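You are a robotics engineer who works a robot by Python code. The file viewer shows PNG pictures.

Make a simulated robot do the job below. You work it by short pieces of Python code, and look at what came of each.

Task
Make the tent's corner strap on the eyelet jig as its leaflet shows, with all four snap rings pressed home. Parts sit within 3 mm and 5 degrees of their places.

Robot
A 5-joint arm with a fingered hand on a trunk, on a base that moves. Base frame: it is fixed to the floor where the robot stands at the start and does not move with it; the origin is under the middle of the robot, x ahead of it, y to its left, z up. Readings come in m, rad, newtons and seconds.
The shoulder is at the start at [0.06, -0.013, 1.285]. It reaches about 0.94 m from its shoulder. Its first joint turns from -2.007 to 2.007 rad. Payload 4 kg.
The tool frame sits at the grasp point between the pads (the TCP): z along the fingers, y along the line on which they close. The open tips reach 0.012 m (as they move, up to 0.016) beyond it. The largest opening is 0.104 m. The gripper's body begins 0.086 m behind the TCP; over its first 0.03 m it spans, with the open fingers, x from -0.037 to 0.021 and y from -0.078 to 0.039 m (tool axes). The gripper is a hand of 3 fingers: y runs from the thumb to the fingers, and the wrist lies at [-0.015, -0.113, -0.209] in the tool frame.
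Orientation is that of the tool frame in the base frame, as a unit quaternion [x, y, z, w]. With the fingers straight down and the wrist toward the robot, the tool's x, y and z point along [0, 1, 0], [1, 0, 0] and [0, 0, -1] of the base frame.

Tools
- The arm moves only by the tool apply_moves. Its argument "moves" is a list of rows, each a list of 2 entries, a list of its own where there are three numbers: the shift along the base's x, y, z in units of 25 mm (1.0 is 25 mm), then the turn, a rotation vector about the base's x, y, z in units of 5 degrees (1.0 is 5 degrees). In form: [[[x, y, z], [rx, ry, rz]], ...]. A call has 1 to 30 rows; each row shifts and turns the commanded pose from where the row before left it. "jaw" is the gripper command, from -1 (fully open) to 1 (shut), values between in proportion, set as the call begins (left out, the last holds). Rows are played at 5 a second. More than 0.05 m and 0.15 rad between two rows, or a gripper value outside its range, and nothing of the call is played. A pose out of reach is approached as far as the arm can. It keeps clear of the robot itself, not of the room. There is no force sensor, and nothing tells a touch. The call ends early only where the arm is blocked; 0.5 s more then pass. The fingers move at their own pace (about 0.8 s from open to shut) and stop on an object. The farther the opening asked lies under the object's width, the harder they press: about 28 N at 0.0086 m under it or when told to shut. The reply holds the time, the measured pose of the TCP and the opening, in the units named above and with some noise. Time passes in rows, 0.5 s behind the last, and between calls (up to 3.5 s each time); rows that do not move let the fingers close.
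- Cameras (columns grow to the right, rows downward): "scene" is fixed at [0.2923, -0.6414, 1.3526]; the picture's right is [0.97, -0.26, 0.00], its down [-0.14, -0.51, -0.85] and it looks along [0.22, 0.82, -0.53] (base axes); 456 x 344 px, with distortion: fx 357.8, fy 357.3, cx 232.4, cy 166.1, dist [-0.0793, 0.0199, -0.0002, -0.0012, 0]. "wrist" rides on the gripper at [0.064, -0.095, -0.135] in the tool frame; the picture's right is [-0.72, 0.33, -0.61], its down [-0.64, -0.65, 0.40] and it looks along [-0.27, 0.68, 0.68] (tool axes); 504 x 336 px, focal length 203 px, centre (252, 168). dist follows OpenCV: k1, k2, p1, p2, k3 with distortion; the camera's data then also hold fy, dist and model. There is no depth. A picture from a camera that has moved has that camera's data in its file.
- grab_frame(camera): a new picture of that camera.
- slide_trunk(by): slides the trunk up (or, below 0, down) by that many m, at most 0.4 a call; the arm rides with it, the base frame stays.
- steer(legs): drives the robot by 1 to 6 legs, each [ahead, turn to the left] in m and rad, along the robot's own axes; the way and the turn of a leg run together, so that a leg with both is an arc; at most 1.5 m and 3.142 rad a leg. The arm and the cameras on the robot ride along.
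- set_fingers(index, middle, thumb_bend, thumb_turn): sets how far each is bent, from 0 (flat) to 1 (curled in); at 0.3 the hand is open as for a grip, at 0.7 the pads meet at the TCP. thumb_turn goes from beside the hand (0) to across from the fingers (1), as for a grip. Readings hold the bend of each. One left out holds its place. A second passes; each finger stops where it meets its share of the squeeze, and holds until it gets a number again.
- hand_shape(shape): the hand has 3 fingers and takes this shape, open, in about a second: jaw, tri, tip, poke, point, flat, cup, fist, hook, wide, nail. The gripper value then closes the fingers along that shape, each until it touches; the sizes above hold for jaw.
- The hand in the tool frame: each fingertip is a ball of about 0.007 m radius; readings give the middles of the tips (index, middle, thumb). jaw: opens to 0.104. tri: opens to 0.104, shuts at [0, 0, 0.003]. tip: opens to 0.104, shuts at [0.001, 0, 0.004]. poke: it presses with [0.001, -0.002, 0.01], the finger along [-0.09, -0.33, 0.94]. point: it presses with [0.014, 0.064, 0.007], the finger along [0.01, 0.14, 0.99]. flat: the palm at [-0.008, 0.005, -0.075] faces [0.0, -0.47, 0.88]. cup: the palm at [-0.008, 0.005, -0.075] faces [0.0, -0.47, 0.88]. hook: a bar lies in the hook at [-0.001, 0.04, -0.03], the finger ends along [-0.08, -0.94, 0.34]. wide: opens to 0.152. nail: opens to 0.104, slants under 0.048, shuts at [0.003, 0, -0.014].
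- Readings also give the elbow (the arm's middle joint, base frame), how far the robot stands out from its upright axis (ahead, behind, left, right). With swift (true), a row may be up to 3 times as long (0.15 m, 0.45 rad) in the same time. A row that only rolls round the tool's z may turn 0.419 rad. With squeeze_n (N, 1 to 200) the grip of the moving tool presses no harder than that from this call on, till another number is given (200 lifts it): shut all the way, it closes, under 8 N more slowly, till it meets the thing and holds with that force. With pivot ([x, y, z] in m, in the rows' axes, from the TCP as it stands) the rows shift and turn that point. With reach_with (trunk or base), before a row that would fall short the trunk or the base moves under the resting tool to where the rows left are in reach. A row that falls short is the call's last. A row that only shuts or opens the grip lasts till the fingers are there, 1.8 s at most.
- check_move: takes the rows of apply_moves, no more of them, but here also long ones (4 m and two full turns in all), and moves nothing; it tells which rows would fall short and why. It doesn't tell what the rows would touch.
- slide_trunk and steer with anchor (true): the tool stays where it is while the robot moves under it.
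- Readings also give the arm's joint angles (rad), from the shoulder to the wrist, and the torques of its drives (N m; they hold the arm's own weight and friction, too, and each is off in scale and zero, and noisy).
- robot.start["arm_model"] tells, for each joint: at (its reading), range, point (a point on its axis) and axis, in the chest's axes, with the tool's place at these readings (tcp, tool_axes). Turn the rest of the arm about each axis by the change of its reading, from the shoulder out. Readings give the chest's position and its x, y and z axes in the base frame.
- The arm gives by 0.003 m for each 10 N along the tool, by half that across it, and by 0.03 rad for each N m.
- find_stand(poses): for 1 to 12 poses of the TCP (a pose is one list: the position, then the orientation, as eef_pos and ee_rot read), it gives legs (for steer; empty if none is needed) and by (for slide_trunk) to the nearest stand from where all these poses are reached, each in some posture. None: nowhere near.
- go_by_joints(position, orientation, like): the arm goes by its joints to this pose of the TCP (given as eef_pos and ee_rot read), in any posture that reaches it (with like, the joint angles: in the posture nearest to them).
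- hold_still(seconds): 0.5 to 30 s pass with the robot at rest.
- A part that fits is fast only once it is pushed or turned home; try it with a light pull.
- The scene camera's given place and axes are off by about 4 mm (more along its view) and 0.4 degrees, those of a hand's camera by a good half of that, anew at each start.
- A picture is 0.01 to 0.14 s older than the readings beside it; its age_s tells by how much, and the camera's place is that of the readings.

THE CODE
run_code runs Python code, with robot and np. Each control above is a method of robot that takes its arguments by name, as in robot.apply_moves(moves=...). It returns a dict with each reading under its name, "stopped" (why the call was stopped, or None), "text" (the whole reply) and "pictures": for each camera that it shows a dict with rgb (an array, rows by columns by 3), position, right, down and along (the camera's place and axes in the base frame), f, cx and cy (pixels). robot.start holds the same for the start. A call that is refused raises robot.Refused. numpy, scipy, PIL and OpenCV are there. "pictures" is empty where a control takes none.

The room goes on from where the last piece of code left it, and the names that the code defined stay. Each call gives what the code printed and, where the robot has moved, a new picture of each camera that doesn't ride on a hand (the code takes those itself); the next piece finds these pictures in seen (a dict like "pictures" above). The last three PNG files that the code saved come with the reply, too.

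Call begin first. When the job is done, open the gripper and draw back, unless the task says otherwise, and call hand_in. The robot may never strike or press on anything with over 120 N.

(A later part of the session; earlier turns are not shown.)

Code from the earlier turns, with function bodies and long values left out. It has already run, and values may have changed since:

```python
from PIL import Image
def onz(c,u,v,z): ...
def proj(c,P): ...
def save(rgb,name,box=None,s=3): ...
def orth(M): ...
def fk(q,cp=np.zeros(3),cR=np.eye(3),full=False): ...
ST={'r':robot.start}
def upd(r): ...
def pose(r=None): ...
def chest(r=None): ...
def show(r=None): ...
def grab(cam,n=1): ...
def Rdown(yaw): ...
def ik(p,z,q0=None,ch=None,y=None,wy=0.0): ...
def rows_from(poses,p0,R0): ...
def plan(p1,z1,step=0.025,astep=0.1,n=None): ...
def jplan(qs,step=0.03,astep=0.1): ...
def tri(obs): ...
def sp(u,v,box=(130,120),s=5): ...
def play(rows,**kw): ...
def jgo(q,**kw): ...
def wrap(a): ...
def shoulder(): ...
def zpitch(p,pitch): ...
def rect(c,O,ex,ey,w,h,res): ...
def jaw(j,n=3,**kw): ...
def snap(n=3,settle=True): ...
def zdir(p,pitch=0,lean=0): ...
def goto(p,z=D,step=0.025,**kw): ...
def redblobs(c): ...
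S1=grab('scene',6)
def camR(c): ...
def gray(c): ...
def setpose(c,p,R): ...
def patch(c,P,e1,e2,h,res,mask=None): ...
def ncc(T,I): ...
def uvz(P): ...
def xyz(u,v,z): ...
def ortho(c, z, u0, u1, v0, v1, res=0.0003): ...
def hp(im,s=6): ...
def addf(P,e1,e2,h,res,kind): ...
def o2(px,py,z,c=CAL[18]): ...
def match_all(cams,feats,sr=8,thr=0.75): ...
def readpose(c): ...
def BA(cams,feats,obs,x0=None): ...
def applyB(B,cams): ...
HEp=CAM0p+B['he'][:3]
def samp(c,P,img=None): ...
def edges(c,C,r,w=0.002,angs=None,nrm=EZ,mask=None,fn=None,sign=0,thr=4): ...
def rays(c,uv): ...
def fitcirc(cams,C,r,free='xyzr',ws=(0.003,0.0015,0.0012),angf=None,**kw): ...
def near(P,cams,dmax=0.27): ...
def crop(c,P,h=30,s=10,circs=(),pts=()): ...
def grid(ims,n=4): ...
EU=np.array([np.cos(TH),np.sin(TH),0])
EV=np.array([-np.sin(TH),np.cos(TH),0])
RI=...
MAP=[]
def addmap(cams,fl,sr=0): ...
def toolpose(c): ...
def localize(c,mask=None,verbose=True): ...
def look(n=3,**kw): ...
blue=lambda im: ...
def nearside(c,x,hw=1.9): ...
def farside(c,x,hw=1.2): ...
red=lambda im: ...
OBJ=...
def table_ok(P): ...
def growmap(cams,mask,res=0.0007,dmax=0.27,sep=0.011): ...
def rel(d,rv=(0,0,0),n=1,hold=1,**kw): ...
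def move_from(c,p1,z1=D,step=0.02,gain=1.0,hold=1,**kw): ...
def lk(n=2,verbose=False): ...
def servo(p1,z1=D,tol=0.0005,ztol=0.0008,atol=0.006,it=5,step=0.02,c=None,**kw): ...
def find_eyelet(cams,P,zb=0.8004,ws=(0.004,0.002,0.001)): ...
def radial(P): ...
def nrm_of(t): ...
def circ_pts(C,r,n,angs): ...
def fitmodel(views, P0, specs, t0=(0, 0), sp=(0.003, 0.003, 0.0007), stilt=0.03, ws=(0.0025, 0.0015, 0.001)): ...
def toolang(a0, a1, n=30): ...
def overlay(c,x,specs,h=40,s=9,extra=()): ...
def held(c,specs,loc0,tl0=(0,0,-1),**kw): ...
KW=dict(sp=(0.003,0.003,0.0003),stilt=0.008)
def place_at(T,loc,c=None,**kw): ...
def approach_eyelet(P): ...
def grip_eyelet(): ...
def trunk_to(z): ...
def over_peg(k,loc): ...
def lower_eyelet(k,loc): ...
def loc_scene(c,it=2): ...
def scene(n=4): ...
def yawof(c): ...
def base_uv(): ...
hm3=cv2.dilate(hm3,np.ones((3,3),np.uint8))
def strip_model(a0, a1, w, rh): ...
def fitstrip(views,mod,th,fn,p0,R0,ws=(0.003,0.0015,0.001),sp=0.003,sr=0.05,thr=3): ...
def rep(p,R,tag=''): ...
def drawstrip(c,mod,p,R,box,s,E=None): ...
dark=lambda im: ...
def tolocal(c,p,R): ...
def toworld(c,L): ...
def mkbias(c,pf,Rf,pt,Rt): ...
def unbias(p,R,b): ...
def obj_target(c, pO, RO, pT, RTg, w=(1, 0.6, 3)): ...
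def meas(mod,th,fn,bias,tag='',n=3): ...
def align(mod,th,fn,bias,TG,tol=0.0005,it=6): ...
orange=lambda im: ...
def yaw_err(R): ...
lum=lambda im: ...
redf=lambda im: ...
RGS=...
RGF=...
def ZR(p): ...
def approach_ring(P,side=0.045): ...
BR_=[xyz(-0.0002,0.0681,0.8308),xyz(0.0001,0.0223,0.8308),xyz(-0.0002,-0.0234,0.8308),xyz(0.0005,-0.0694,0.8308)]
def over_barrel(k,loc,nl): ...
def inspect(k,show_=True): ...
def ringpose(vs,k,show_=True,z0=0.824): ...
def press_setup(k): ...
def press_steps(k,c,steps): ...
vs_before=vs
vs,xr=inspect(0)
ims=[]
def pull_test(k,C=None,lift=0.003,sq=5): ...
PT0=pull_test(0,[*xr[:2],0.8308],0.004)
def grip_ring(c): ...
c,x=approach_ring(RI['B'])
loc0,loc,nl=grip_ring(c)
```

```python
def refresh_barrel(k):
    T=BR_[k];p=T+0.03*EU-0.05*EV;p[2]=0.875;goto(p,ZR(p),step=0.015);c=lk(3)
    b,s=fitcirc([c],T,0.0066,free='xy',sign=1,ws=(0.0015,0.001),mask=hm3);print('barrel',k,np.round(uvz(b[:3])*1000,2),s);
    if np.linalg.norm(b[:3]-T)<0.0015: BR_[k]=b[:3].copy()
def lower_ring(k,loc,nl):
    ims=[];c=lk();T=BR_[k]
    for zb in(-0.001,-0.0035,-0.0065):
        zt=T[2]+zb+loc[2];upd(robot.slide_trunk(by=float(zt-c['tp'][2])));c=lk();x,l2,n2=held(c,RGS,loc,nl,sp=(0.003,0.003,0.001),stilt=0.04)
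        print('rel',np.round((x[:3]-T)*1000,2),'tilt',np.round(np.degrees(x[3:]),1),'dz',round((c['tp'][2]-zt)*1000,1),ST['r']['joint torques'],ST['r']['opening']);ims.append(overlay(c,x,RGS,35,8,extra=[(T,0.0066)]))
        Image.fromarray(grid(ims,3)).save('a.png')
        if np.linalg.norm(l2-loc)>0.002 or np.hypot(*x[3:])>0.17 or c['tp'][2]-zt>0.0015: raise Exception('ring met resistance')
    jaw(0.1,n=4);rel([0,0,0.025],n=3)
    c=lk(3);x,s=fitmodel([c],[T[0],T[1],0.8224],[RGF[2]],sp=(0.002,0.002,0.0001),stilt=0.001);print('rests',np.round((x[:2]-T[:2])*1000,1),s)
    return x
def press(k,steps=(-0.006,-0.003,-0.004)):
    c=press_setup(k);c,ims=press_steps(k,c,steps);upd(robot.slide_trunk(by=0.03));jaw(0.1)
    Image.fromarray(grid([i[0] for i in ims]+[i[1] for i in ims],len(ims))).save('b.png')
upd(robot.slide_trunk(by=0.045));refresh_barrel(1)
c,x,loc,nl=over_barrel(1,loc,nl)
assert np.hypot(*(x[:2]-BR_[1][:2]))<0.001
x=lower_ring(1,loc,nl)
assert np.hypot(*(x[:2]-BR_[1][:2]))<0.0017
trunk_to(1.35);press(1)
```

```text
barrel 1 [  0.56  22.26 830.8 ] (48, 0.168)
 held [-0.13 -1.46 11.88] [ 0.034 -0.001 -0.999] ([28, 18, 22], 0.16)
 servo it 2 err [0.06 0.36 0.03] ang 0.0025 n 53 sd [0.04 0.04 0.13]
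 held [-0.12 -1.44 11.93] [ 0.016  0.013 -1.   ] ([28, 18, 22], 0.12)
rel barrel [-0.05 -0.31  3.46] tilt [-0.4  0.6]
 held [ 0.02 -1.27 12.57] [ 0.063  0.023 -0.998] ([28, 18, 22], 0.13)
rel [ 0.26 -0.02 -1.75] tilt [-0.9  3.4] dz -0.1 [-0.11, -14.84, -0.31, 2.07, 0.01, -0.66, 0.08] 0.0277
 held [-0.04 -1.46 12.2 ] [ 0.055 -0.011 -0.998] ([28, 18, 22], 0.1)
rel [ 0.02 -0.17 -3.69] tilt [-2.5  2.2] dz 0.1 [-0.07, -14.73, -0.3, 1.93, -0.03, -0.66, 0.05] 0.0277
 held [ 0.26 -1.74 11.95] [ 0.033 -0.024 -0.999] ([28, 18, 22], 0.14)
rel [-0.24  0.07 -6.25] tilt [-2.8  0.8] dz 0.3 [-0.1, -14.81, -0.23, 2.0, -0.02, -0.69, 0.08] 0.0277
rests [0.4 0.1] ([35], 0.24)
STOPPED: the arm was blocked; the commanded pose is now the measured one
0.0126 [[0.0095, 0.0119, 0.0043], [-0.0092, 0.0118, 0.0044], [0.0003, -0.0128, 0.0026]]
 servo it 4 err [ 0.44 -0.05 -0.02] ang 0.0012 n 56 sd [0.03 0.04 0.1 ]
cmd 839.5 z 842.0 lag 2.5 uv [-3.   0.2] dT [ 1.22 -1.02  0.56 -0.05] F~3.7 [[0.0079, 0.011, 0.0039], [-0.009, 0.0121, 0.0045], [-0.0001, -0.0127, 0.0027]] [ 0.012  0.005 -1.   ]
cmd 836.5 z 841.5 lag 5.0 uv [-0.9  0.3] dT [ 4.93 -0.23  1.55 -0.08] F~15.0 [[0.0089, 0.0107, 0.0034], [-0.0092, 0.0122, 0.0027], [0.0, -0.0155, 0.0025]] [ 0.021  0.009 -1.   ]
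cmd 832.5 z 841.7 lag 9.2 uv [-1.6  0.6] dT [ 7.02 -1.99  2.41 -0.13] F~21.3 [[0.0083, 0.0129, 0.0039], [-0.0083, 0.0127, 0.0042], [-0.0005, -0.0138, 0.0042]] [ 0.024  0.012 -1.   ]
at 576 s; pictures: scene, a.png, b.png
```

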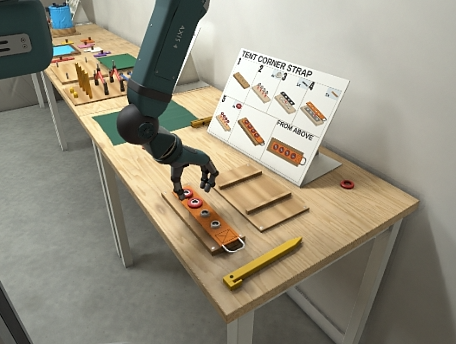

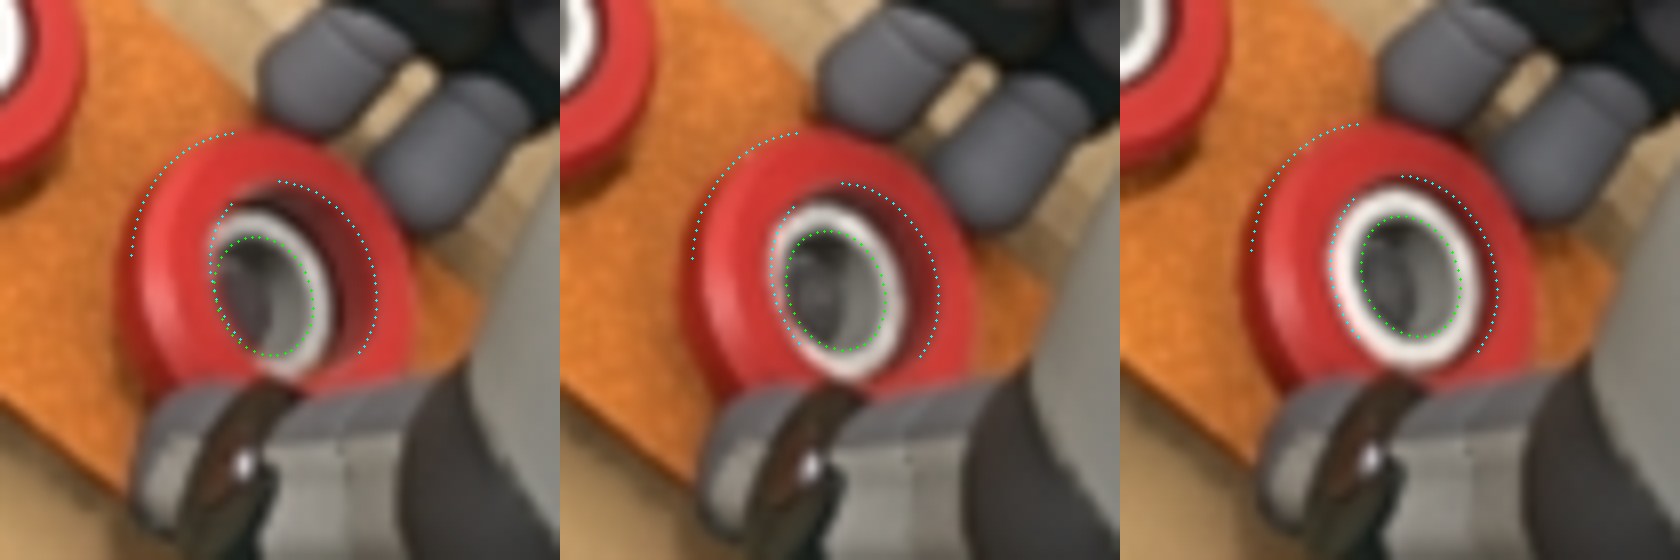

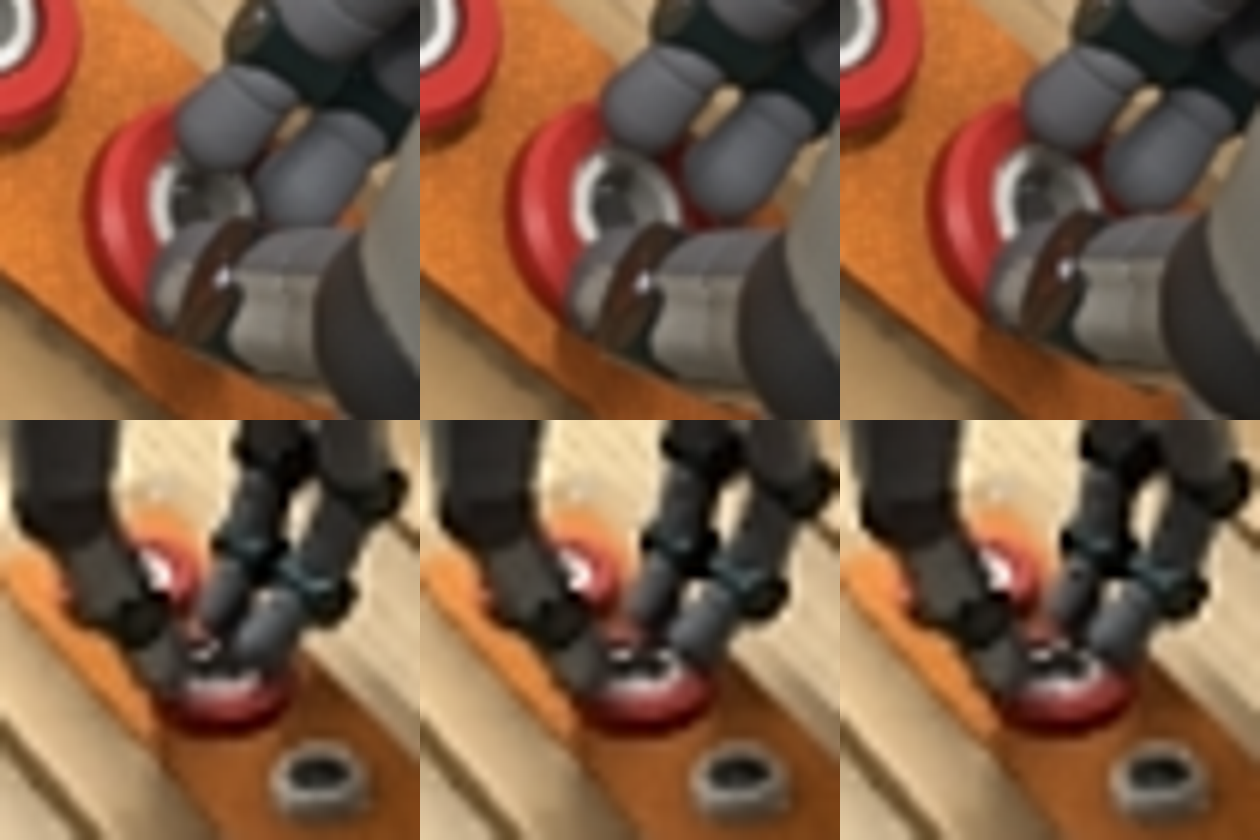

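```python
print('chest now',ST['r']['chest position'],ST['r']['trunk travel left (down, up)'])
for n,cc in(('pull test',PT0[2][0]),('over barrel 2',c)): print(n,cc['r']['clock'],cc['r']['chest position'][2],cc['tp'][2])
vs,xr=inspect(1);ringpose(vs,0,False)
goto(xyz(0.03,0.15,0.90));s=scene(6);save(s['rgb'],'b.png',(150,150,330,300),7)
d=np.abs(s['rgb'].astype(int)-S1['rgb']).max(2);save(np.clip(d*3,0,255).astype(np.uint8),'c.png',s=2)
```

```text
chest now [0.0325, -0.1219, 1.404] [-0.919, 0.071]
pull test 528.2 1.3964 0.8346588717558303
over barrel 2 553.8 1.4474 0.8462165456051659
ring 1 bottom [  0.77  22.74 822.56] [-1.2 -2.3] 0.09 | [  0.52  22.71 823.24] [ 1.8 -1. ] 0.09 | bore [  1.02  22.34 829.67]
ring 0 bottom [  0.66  68.78 823.2 ] [-1.1  0.2] 0.15 | [  0.51  68.69 823.54] [ 1.4 -0.5] 0.09 | bore [  0.06  68.49 831.06]
at 584 s; pictures: scene, a.png, b.png, c.png
```

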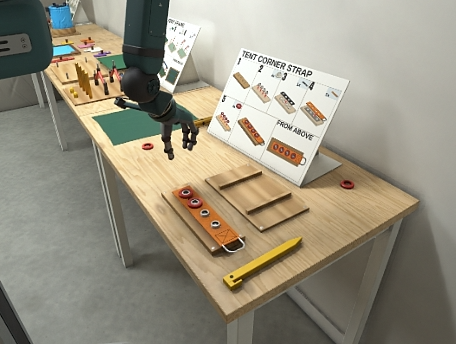

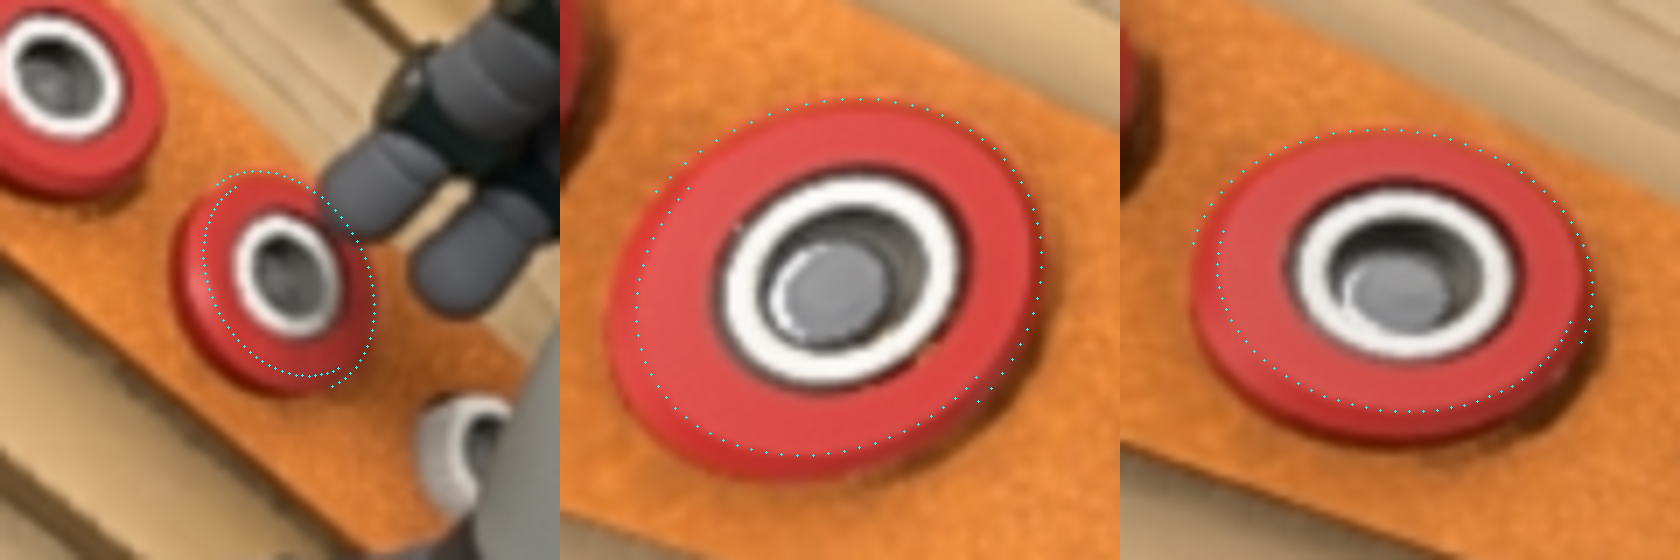

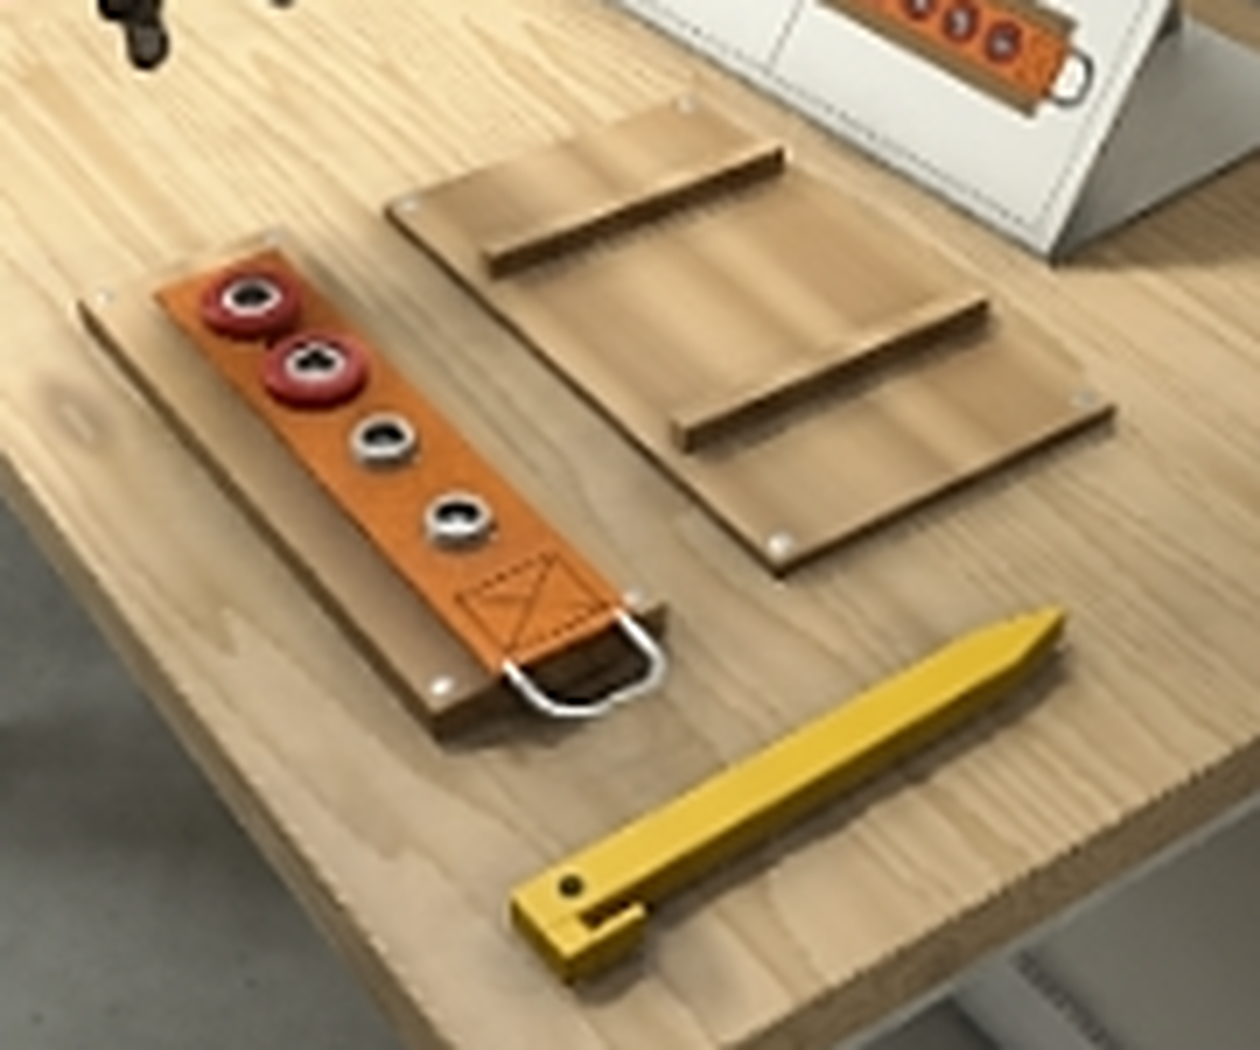

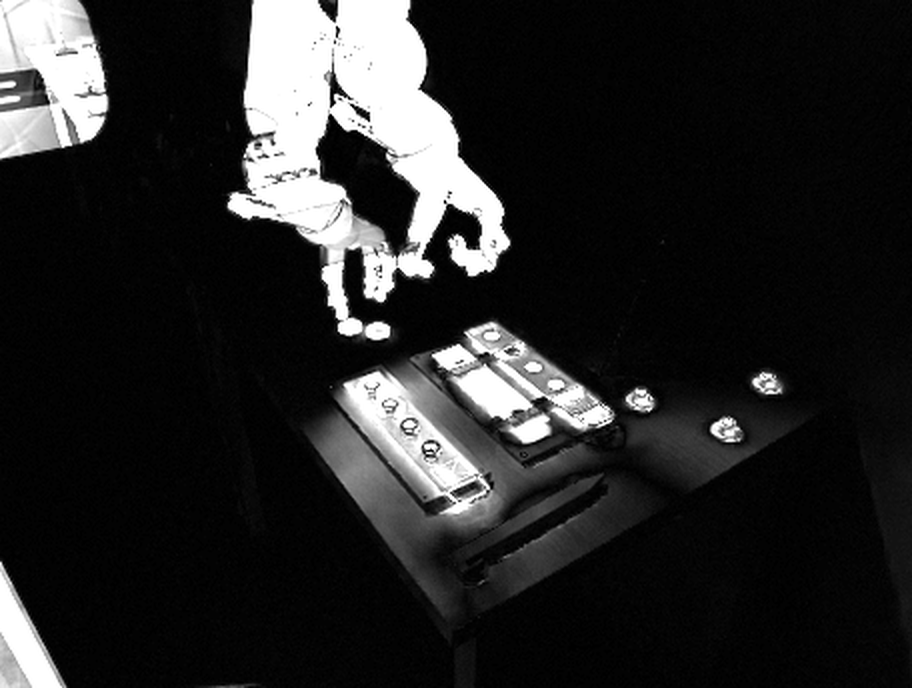

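```python
def trunk_to(z):
    # the hand rides with the trunk: before sinking it, raise the hand by as much with the arm
    while abs(z-ST['r']['chest position'][2])>0.006:
        d=float(np.clip(z-ST['r']['chest position'][2],-0.06,0.06));p=pose()[0]
        if p[2]+d<0.875: goto([p[0],p[1],0.88-d],pose()[1][:,2])
        assert pose()[0][2]+d>0.868
        r=upd(robot.slide_trunk(by=d))
        if r.get('stopped'): raise Exception('trunk stopped')
def upd(r):
    ST['r']=r
    if r.get('stopped'): raise Exception('STOPPED: '+r['stopped'])
    return r
trunk_to(1.34);show()
PT1=pull_test(1,[*xr[:2],0.8308],0.004)
```

```text
t 587.6 p [0.3743 0.166  0.8798] z [-0.0027 -0.001  -1.    ] y [ 0.758   0.6523 -0.0027] open 0.0452 q [-0.323, 1.164, 0.0, 2.225, 0.0, -0.888, 0.0] base [0.0313, -0.1202, 0.388] chz 1.3423
 servo it 3 err [ 0.22 -0.28  0.09] ang 0.0012 n 48 sd [0.04 0.05 0.14]
0.0298
z 834.8 [-0.13, -14.57, -0.27, 2.2, -0.02, -0.55, 0.05] 0.0299
z 838.5 [-0.2, -14.98, -0.21, 1.98, -0.02, -0.77, 0.09] 0.0299
z 835.0 [-0.12, -14.87, -0.25, 1.92, -0.02, -0.6, 0.07] 0.0301
at 604 s; pictures: scene, a.png
```

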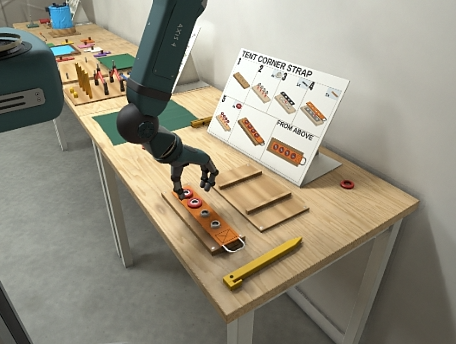

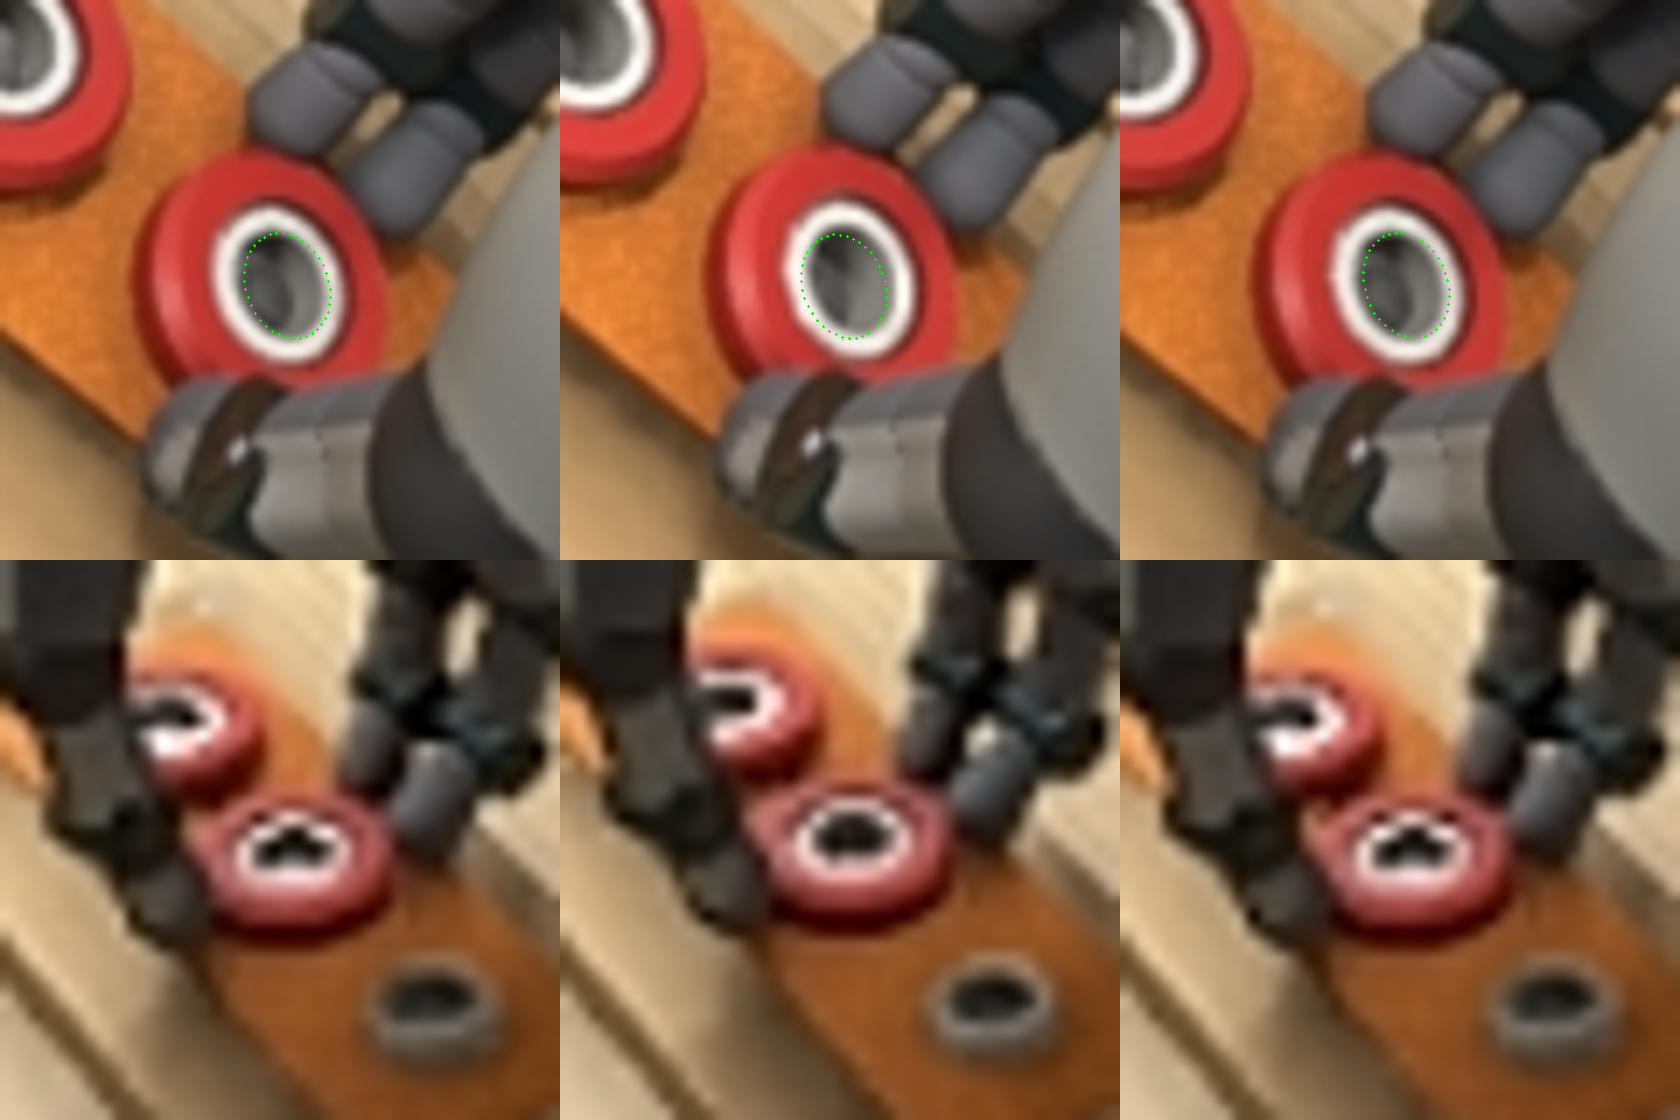

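```python
jaw(0.03);goto(xyz(0.03,0.2,0.89));trunk_to(1.30)
c,x=approach_ring([0.2966,0.3923])
loc0,loc,nl=grip_ring(c)
```

```text
found [-0.1 -0.2  0. ] ([40, 40, 40], 0.12)
 servo it 1 err [0.56 0.52 0.3 ] ang 0.0007 n 24 sd [0.04 0.05 0.1 ]
 servo it 2 err [ 0.1   0.25 -0.16] ang 0.0011 n 21 sd [0.04 0.05 0.09]
 in tool [-0.2  0.4 11.8] ([28, 18, 22], 0.18) [0.1 0.  0. ] 0.8122535860702433 [ 0.0061  0.0125 -0.9999] [[0.0084, 0.0317, 0.004], [-0.0077, 0.0329, 0.004], [0.0002, -0.0324, 0.003]]
z 0.8115111918097778 [-0.31, -18.0, -0.25, -1.62, -0.01, -0.48, 0.07]
0.0274 [[0.0085, 0.0205, 0.0038], [-0.008, 0.0211, 0.0037], [0.0001, -0.0249, 0.0037]]
 held [-0.6  -1.29 11.81] [ 0.005 -0.004 -1.   ] ([28, 18, 22], 0.14)
 held [-0.67 -1.25 11.96] [ 0.028  0.001 -1.   ] ([28, 18, 22], 0.12)
opening 0.027 [[0.0091, 0.0198, 0.0051], [-0.008, 0.0211, 0.0037], [0.0003, -0.0244, 0.0037]]
at 621 s; pictures: scene, a.png, b.png
```

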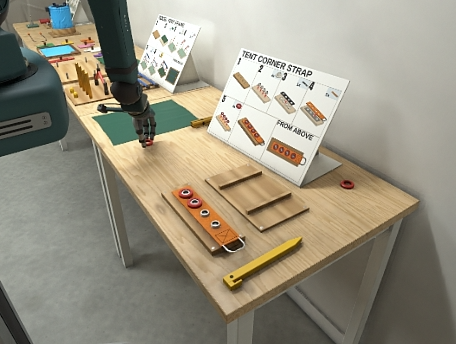

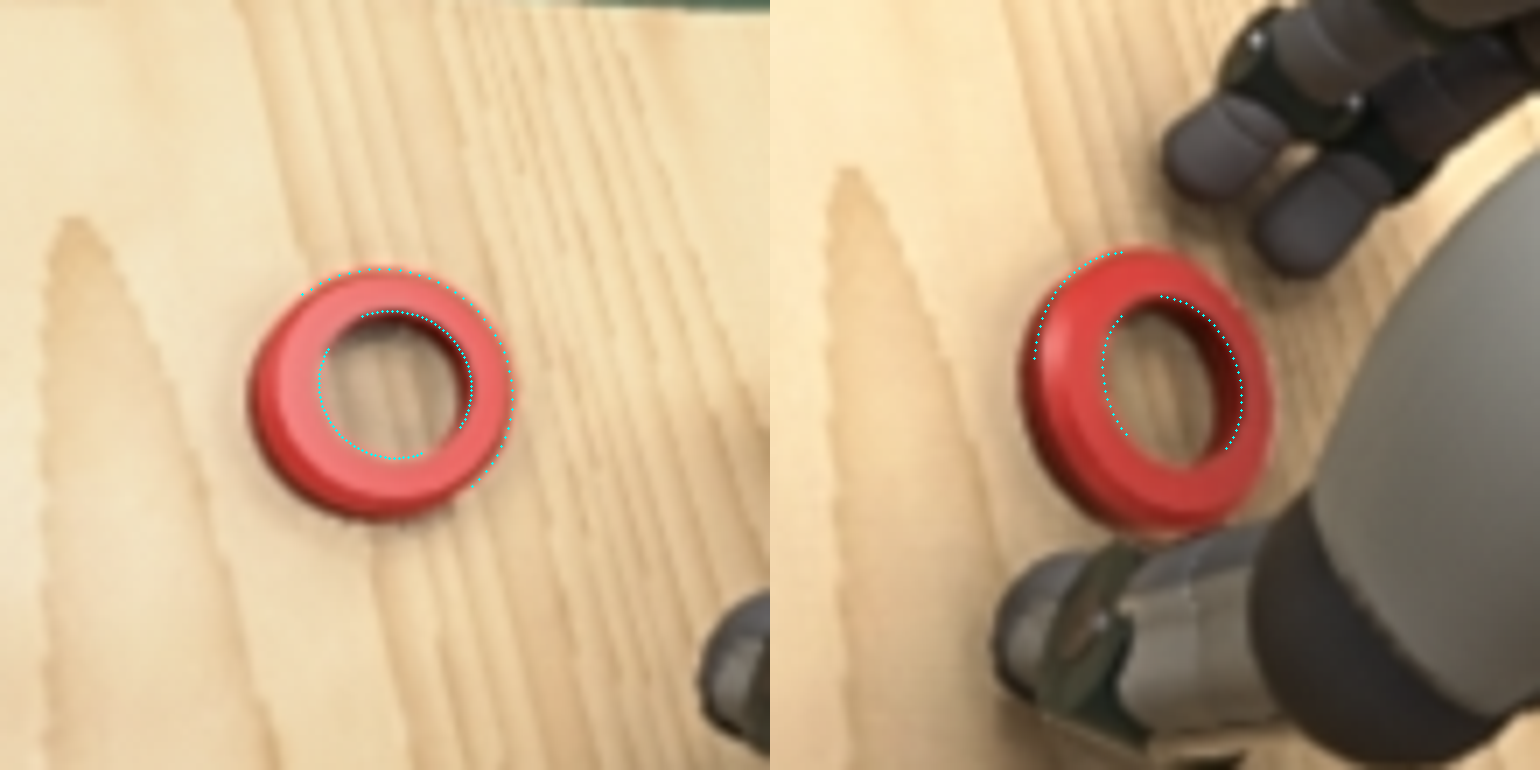

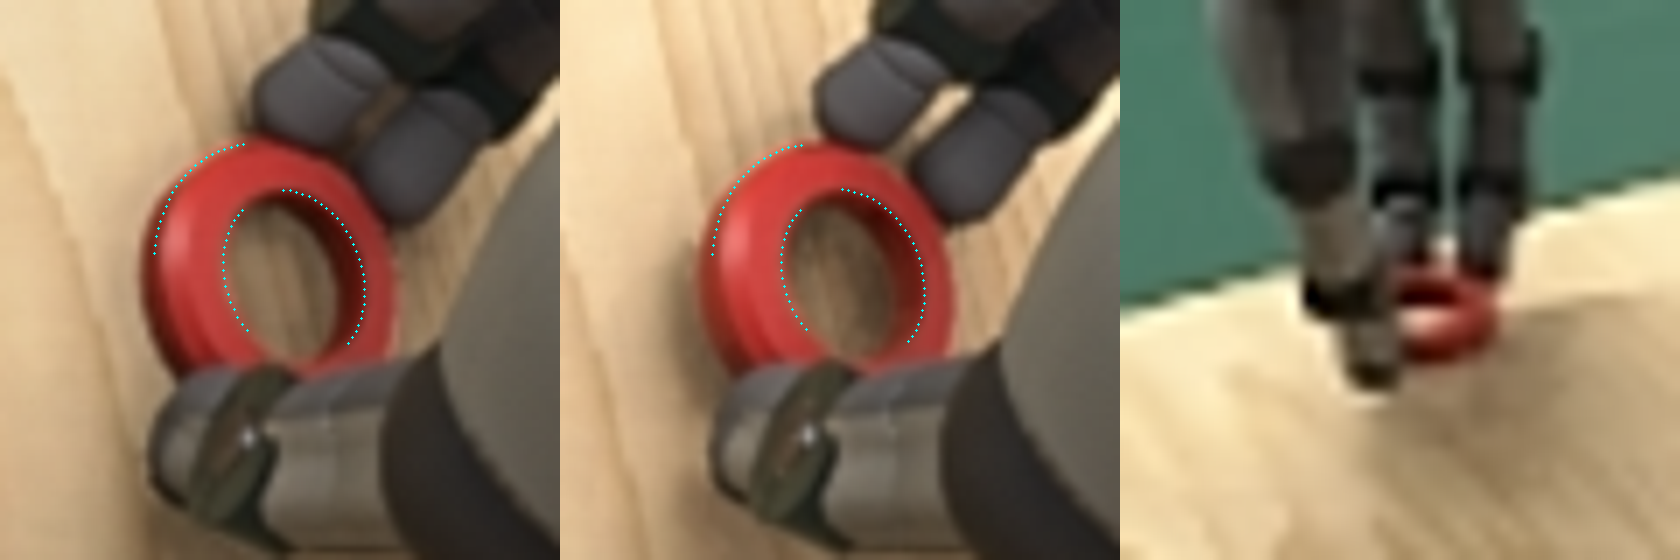

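```python
upd(robot.slide_trunk(by=0.05));refresh_barrel(2)
c,x,loc,nl=over_barrel(2,loc,nl)
assert np.hypot(*(x[:2]-BR_[2][:2]))<0.001
x=lower_ring(2,loc,nl)
assert np.hypot(*(x[:2]-BR_[2][:2]))<0.0017
show();press(2)
```

```text
barrel 2 [  0.99 -23.79 830.8 ] (48, 0.223)
 held [-0.41 -1.65 11.94] [ 0.075 -0.009 -0.997] ([28, 18, 22], 0.14)
 servo it 1 err [-0.08 -0.04 -0.32] ang 0.0075 n 27 sd [0.04 0.05 0.13]
 held [-0.4  -1.59 12.03] [ 0.044 -0.006 -0.999] ([28, 18, 22], 0.13)
rel barrel [0.23 0.04 3.74] tilt [-2.2  2.1]
 held [-0.87 -1.44 12.61] [ 0.029  0.017 -0.999] ([28, 18, 22], 0.12)
rel [ 0.61 -0.22 -1.47] tilt [-0.7  1.6] dz 0.2 [-0.08, -14.84, -0.28, 2.1, -0.02, -0.67, 0.07] 0.026
 held [-0.71 -1.62 12.81] [ 0.038  0.006 -0.999] ([28, 18, 22], 0.15)
rel [ 0.15 -0.08 -4.15] tilt [-1.4  2. ] dz 0.2 [0.04, -15.33, -0.3, 1.7, -0.02, -0.79, 0.07] 0.026
 held [-0.69 -1.97 12.41] [-0.004 -0.021 -1.   ] ([28, 18, 22], 0.14)
rel [-0.37 -0.05 -6.61] tilt [-2.4 -0.7] dz 0.4 [0.18, -15.06, -0.21, 1.76, 0.01, -0.72, 0.04] 0.0259
rests [ 0.4 -0.1] ([35], 0.16)
t 640.7 p [ 0.4036 -0.0055  0.8599] z [ 0.0221  0.0056 -0.9997] y [0.9698 0.2429 0.0228] open 0.0468 q [0.143, 1.307, 0.0, 2.299, 0.0, -1.133, -0.002] base [0.0312, -0.1202, 0.388] chz 1.3499
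0.0113 [[0.0091, 0.0124, 0.0034], [-0.0092, 0.012, 0.0039], [-0.0001, -0.0129, 0.0026]]
 servo it 4 err [ 0.12  0.1  -0.74] ang 0.0008 n 28 sd [0.04 0.05 0.13]
cmd 840.2 z 842.3 lag 2.0 uv [-1.9  0.2] dT [ 1.07 -0.69  0.36 -0.05] F~3.3 [[0.0091, 0.0124, 0.0034], [-0.0092, 0.012, 0.0039], [-0.0001, -0.0129, 0.0026]] [ 0.013  0.004 -1.   ]
cmd 837.2 z 842.6 lag 5.3 uv [-2.2  0.7] dT [ 3.76 -0.84  1.38 -0.23] F~11.5 [[0.0087, 0.0116, 0.0039], [-0.0092, 0.012, 0.0039], [-0.0001, -0.0129, 0.0026]] [ 0.013  0.006 -1.   ]
cmd 833.2 z 841.9 lag 8.7 uv [-2.1  0.9] dT [ 8.39 -1.28  2.59 -0.32] F~25.6 [[0.0076, 0.0121, 0.0038], [-0.0092, 0.012, 0.0038], [-0.0001, -0.0129, 0.0026]] [ 0.015  0.007 -1.   ]
at 654 s; pictures: scene, a.png, b.png
```

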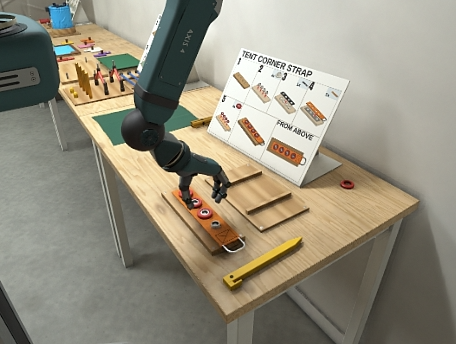

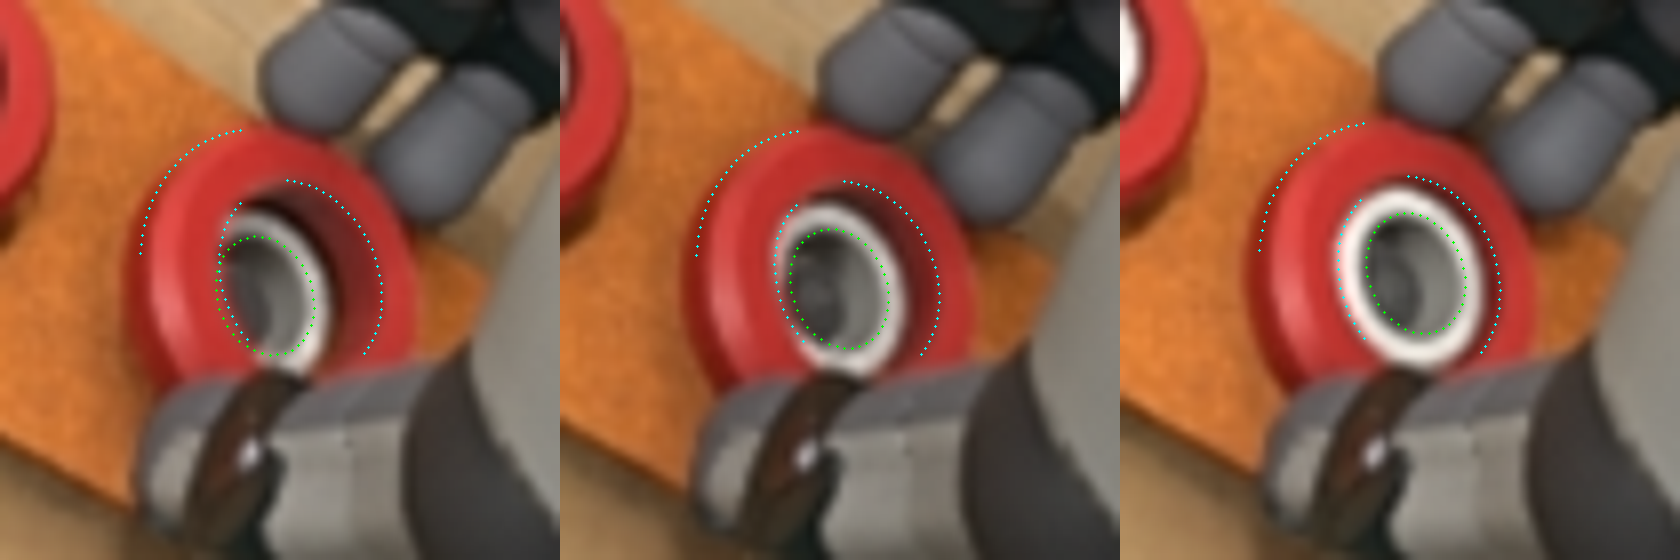

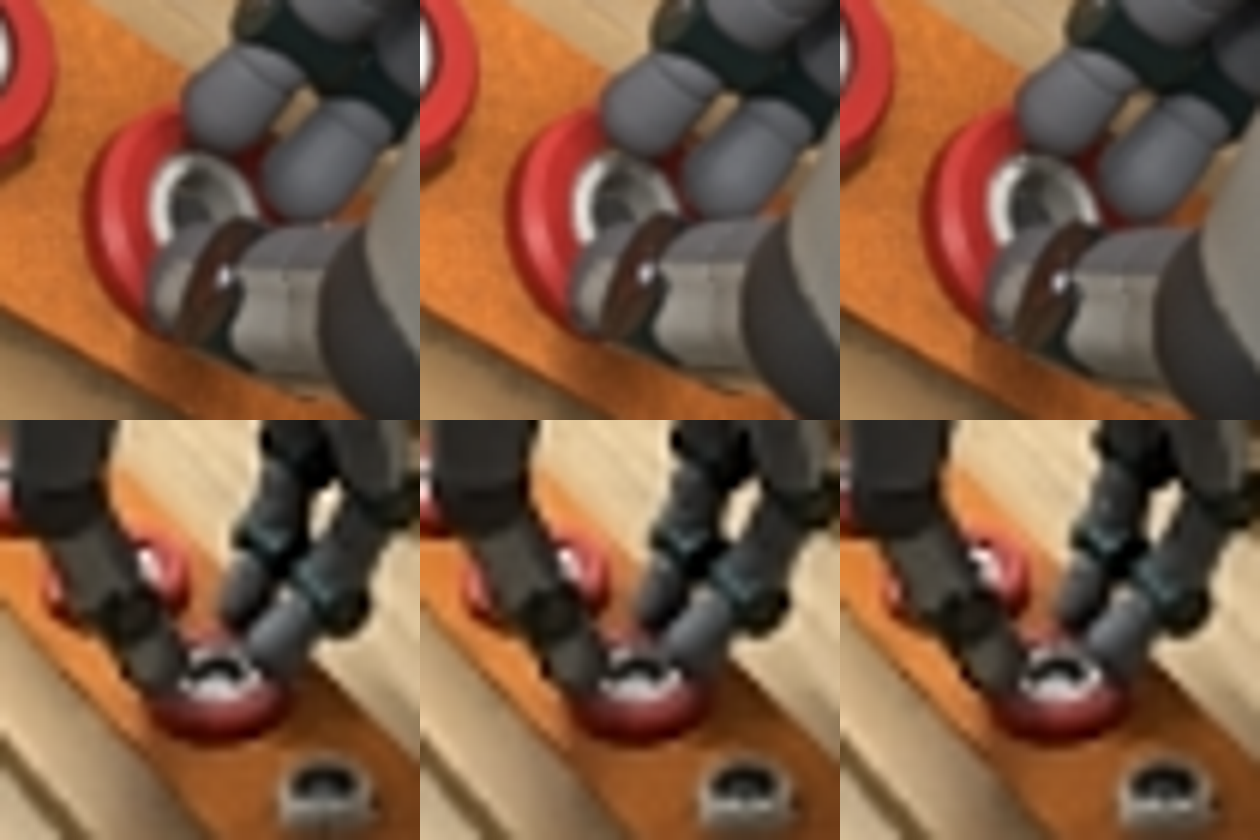

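```python
vs,xr=inspect(2,False)
PT2=pull_test(2,[*xr[:2],0.8308],0.004)
```

```text
ring 2 bottom [  0.81 -23.6  822.56] [-1.8 -2.8] 0.11 | [  1.31 -23.74 821.48] [-5.2 -1.6] 0.18 | bore [  1.13 -24.09 829.6 ]
 servo it 4 err [-0.14 -0.26 -0.19] ang 0.0024 n 25 sd [0.04 0.05 0.18]
0.0307
z 834.4 [0.25, -14.85, -0.23, 2.22, -0.02, -0.59, 0.05] 0.0307
z 837.3 [0.15, -15.39, -0.29, 2.03, -0.02, -0.81, 0.06] 0.0307
z 834.3 [0.02, -14.95, -0.21, 2.16, -0.02, -0.63, 0.04] 0.0303
at 677 s; pictures: scene, a.png
```

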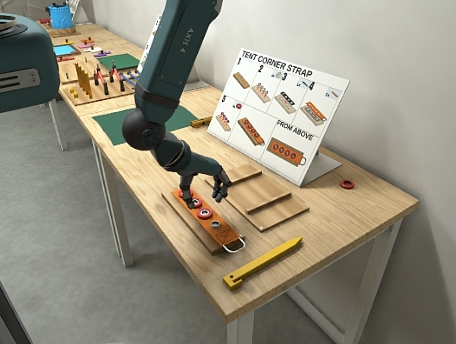

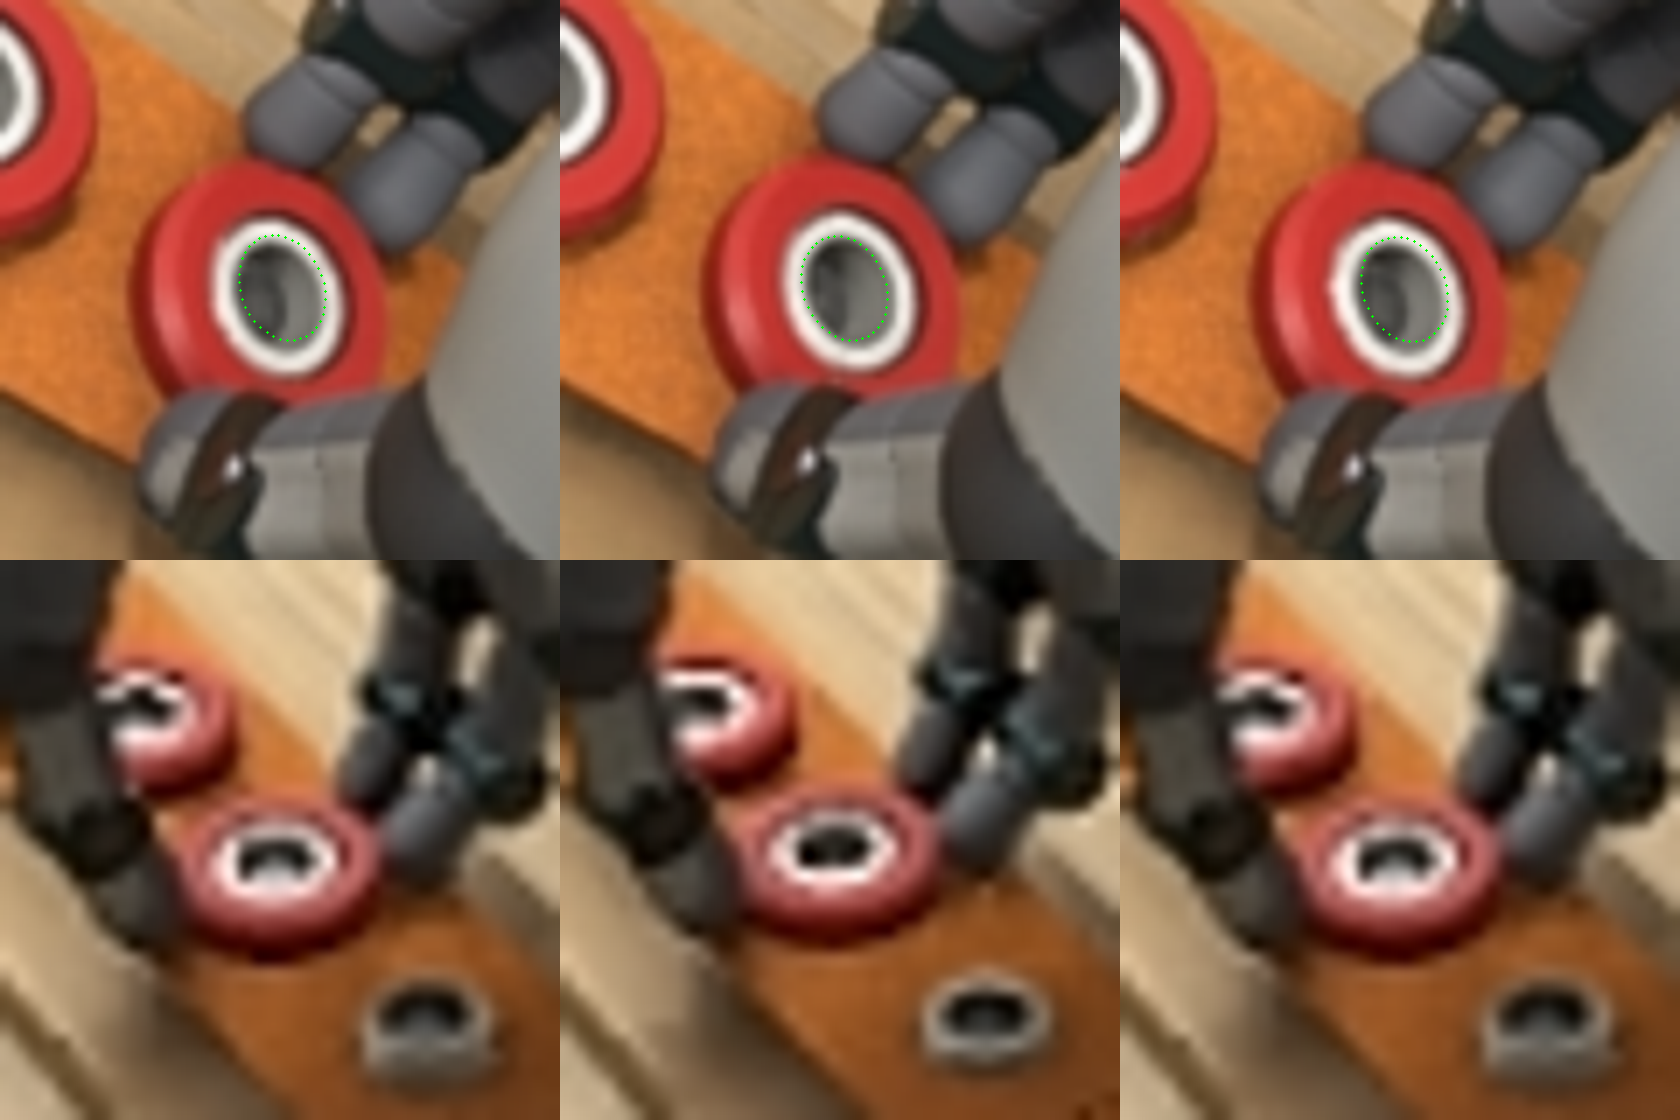

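```python
LP=np.array([f['P'] for f in MAP if f['kind']=='leaf']);m=LP.mean(0);nL=np.linalg.svd(LP-m)[2][2];nL*=np.sign(-nL@EU)
G=np.r_[OBJ['D'][:2],0.812];q,e=ik(G,ZR(G),ch=(chest()[0]*[1,1,0]+[0,0,1.22],chest()[1]));p_,R_=fk(q,chest()[0]*[1,1,0]+[0,0,1.22],chest()[1]);cam=p_+R_@HEp
print('ik',q,e,'cam',uvz(cam),'dist to leaflet plane',(cam-m)@nL,'wrist',uvz(p_+R_@[-0.015,-0.113,-0.209]))
jaw(0.03);goto(xyz(0.05,-0.08,0.89));goto(xyz(0.24,-0.16,0.90));trunk_to(1.22);show()
goto(xyz(0.36,-0.15,0.88));c=lk(3,True);s=scene()
save(c['rgb'],'a.png',s=2);save(s['rgb'],'b.png',(260,60,430,220),6)
```

```text
ik [0.2095 1.3792 0.     0.9921 0.     0.1096 0.0004] 2.2575286661392245e-14 cam [ 0.3121 -0.0278  0.9459] dist to leaflet plane 0.039614467273977945 wrist [ 0.2793 -0.1036  1.0193]
t 687.0 p [ 0.6751 -0.0539  0.8816] z [-0.0042 -0.0015 -1.    ] y [ 0.9986  0.0523 -0.0043] open 0.0498 q [0.335, 0.915, 0.0, 1.791, 0.0, -0.204, -0.002] base [0.0312, -0.1202, 0.388] chz 1.2187
  loc n 27 med 0.1 d [ 0.7  1.2 -0.2  0.1  0.3  0.9] sd [0.08 0.1  0.14]
at 689 s; pictures: scene, a.png, b.png
```

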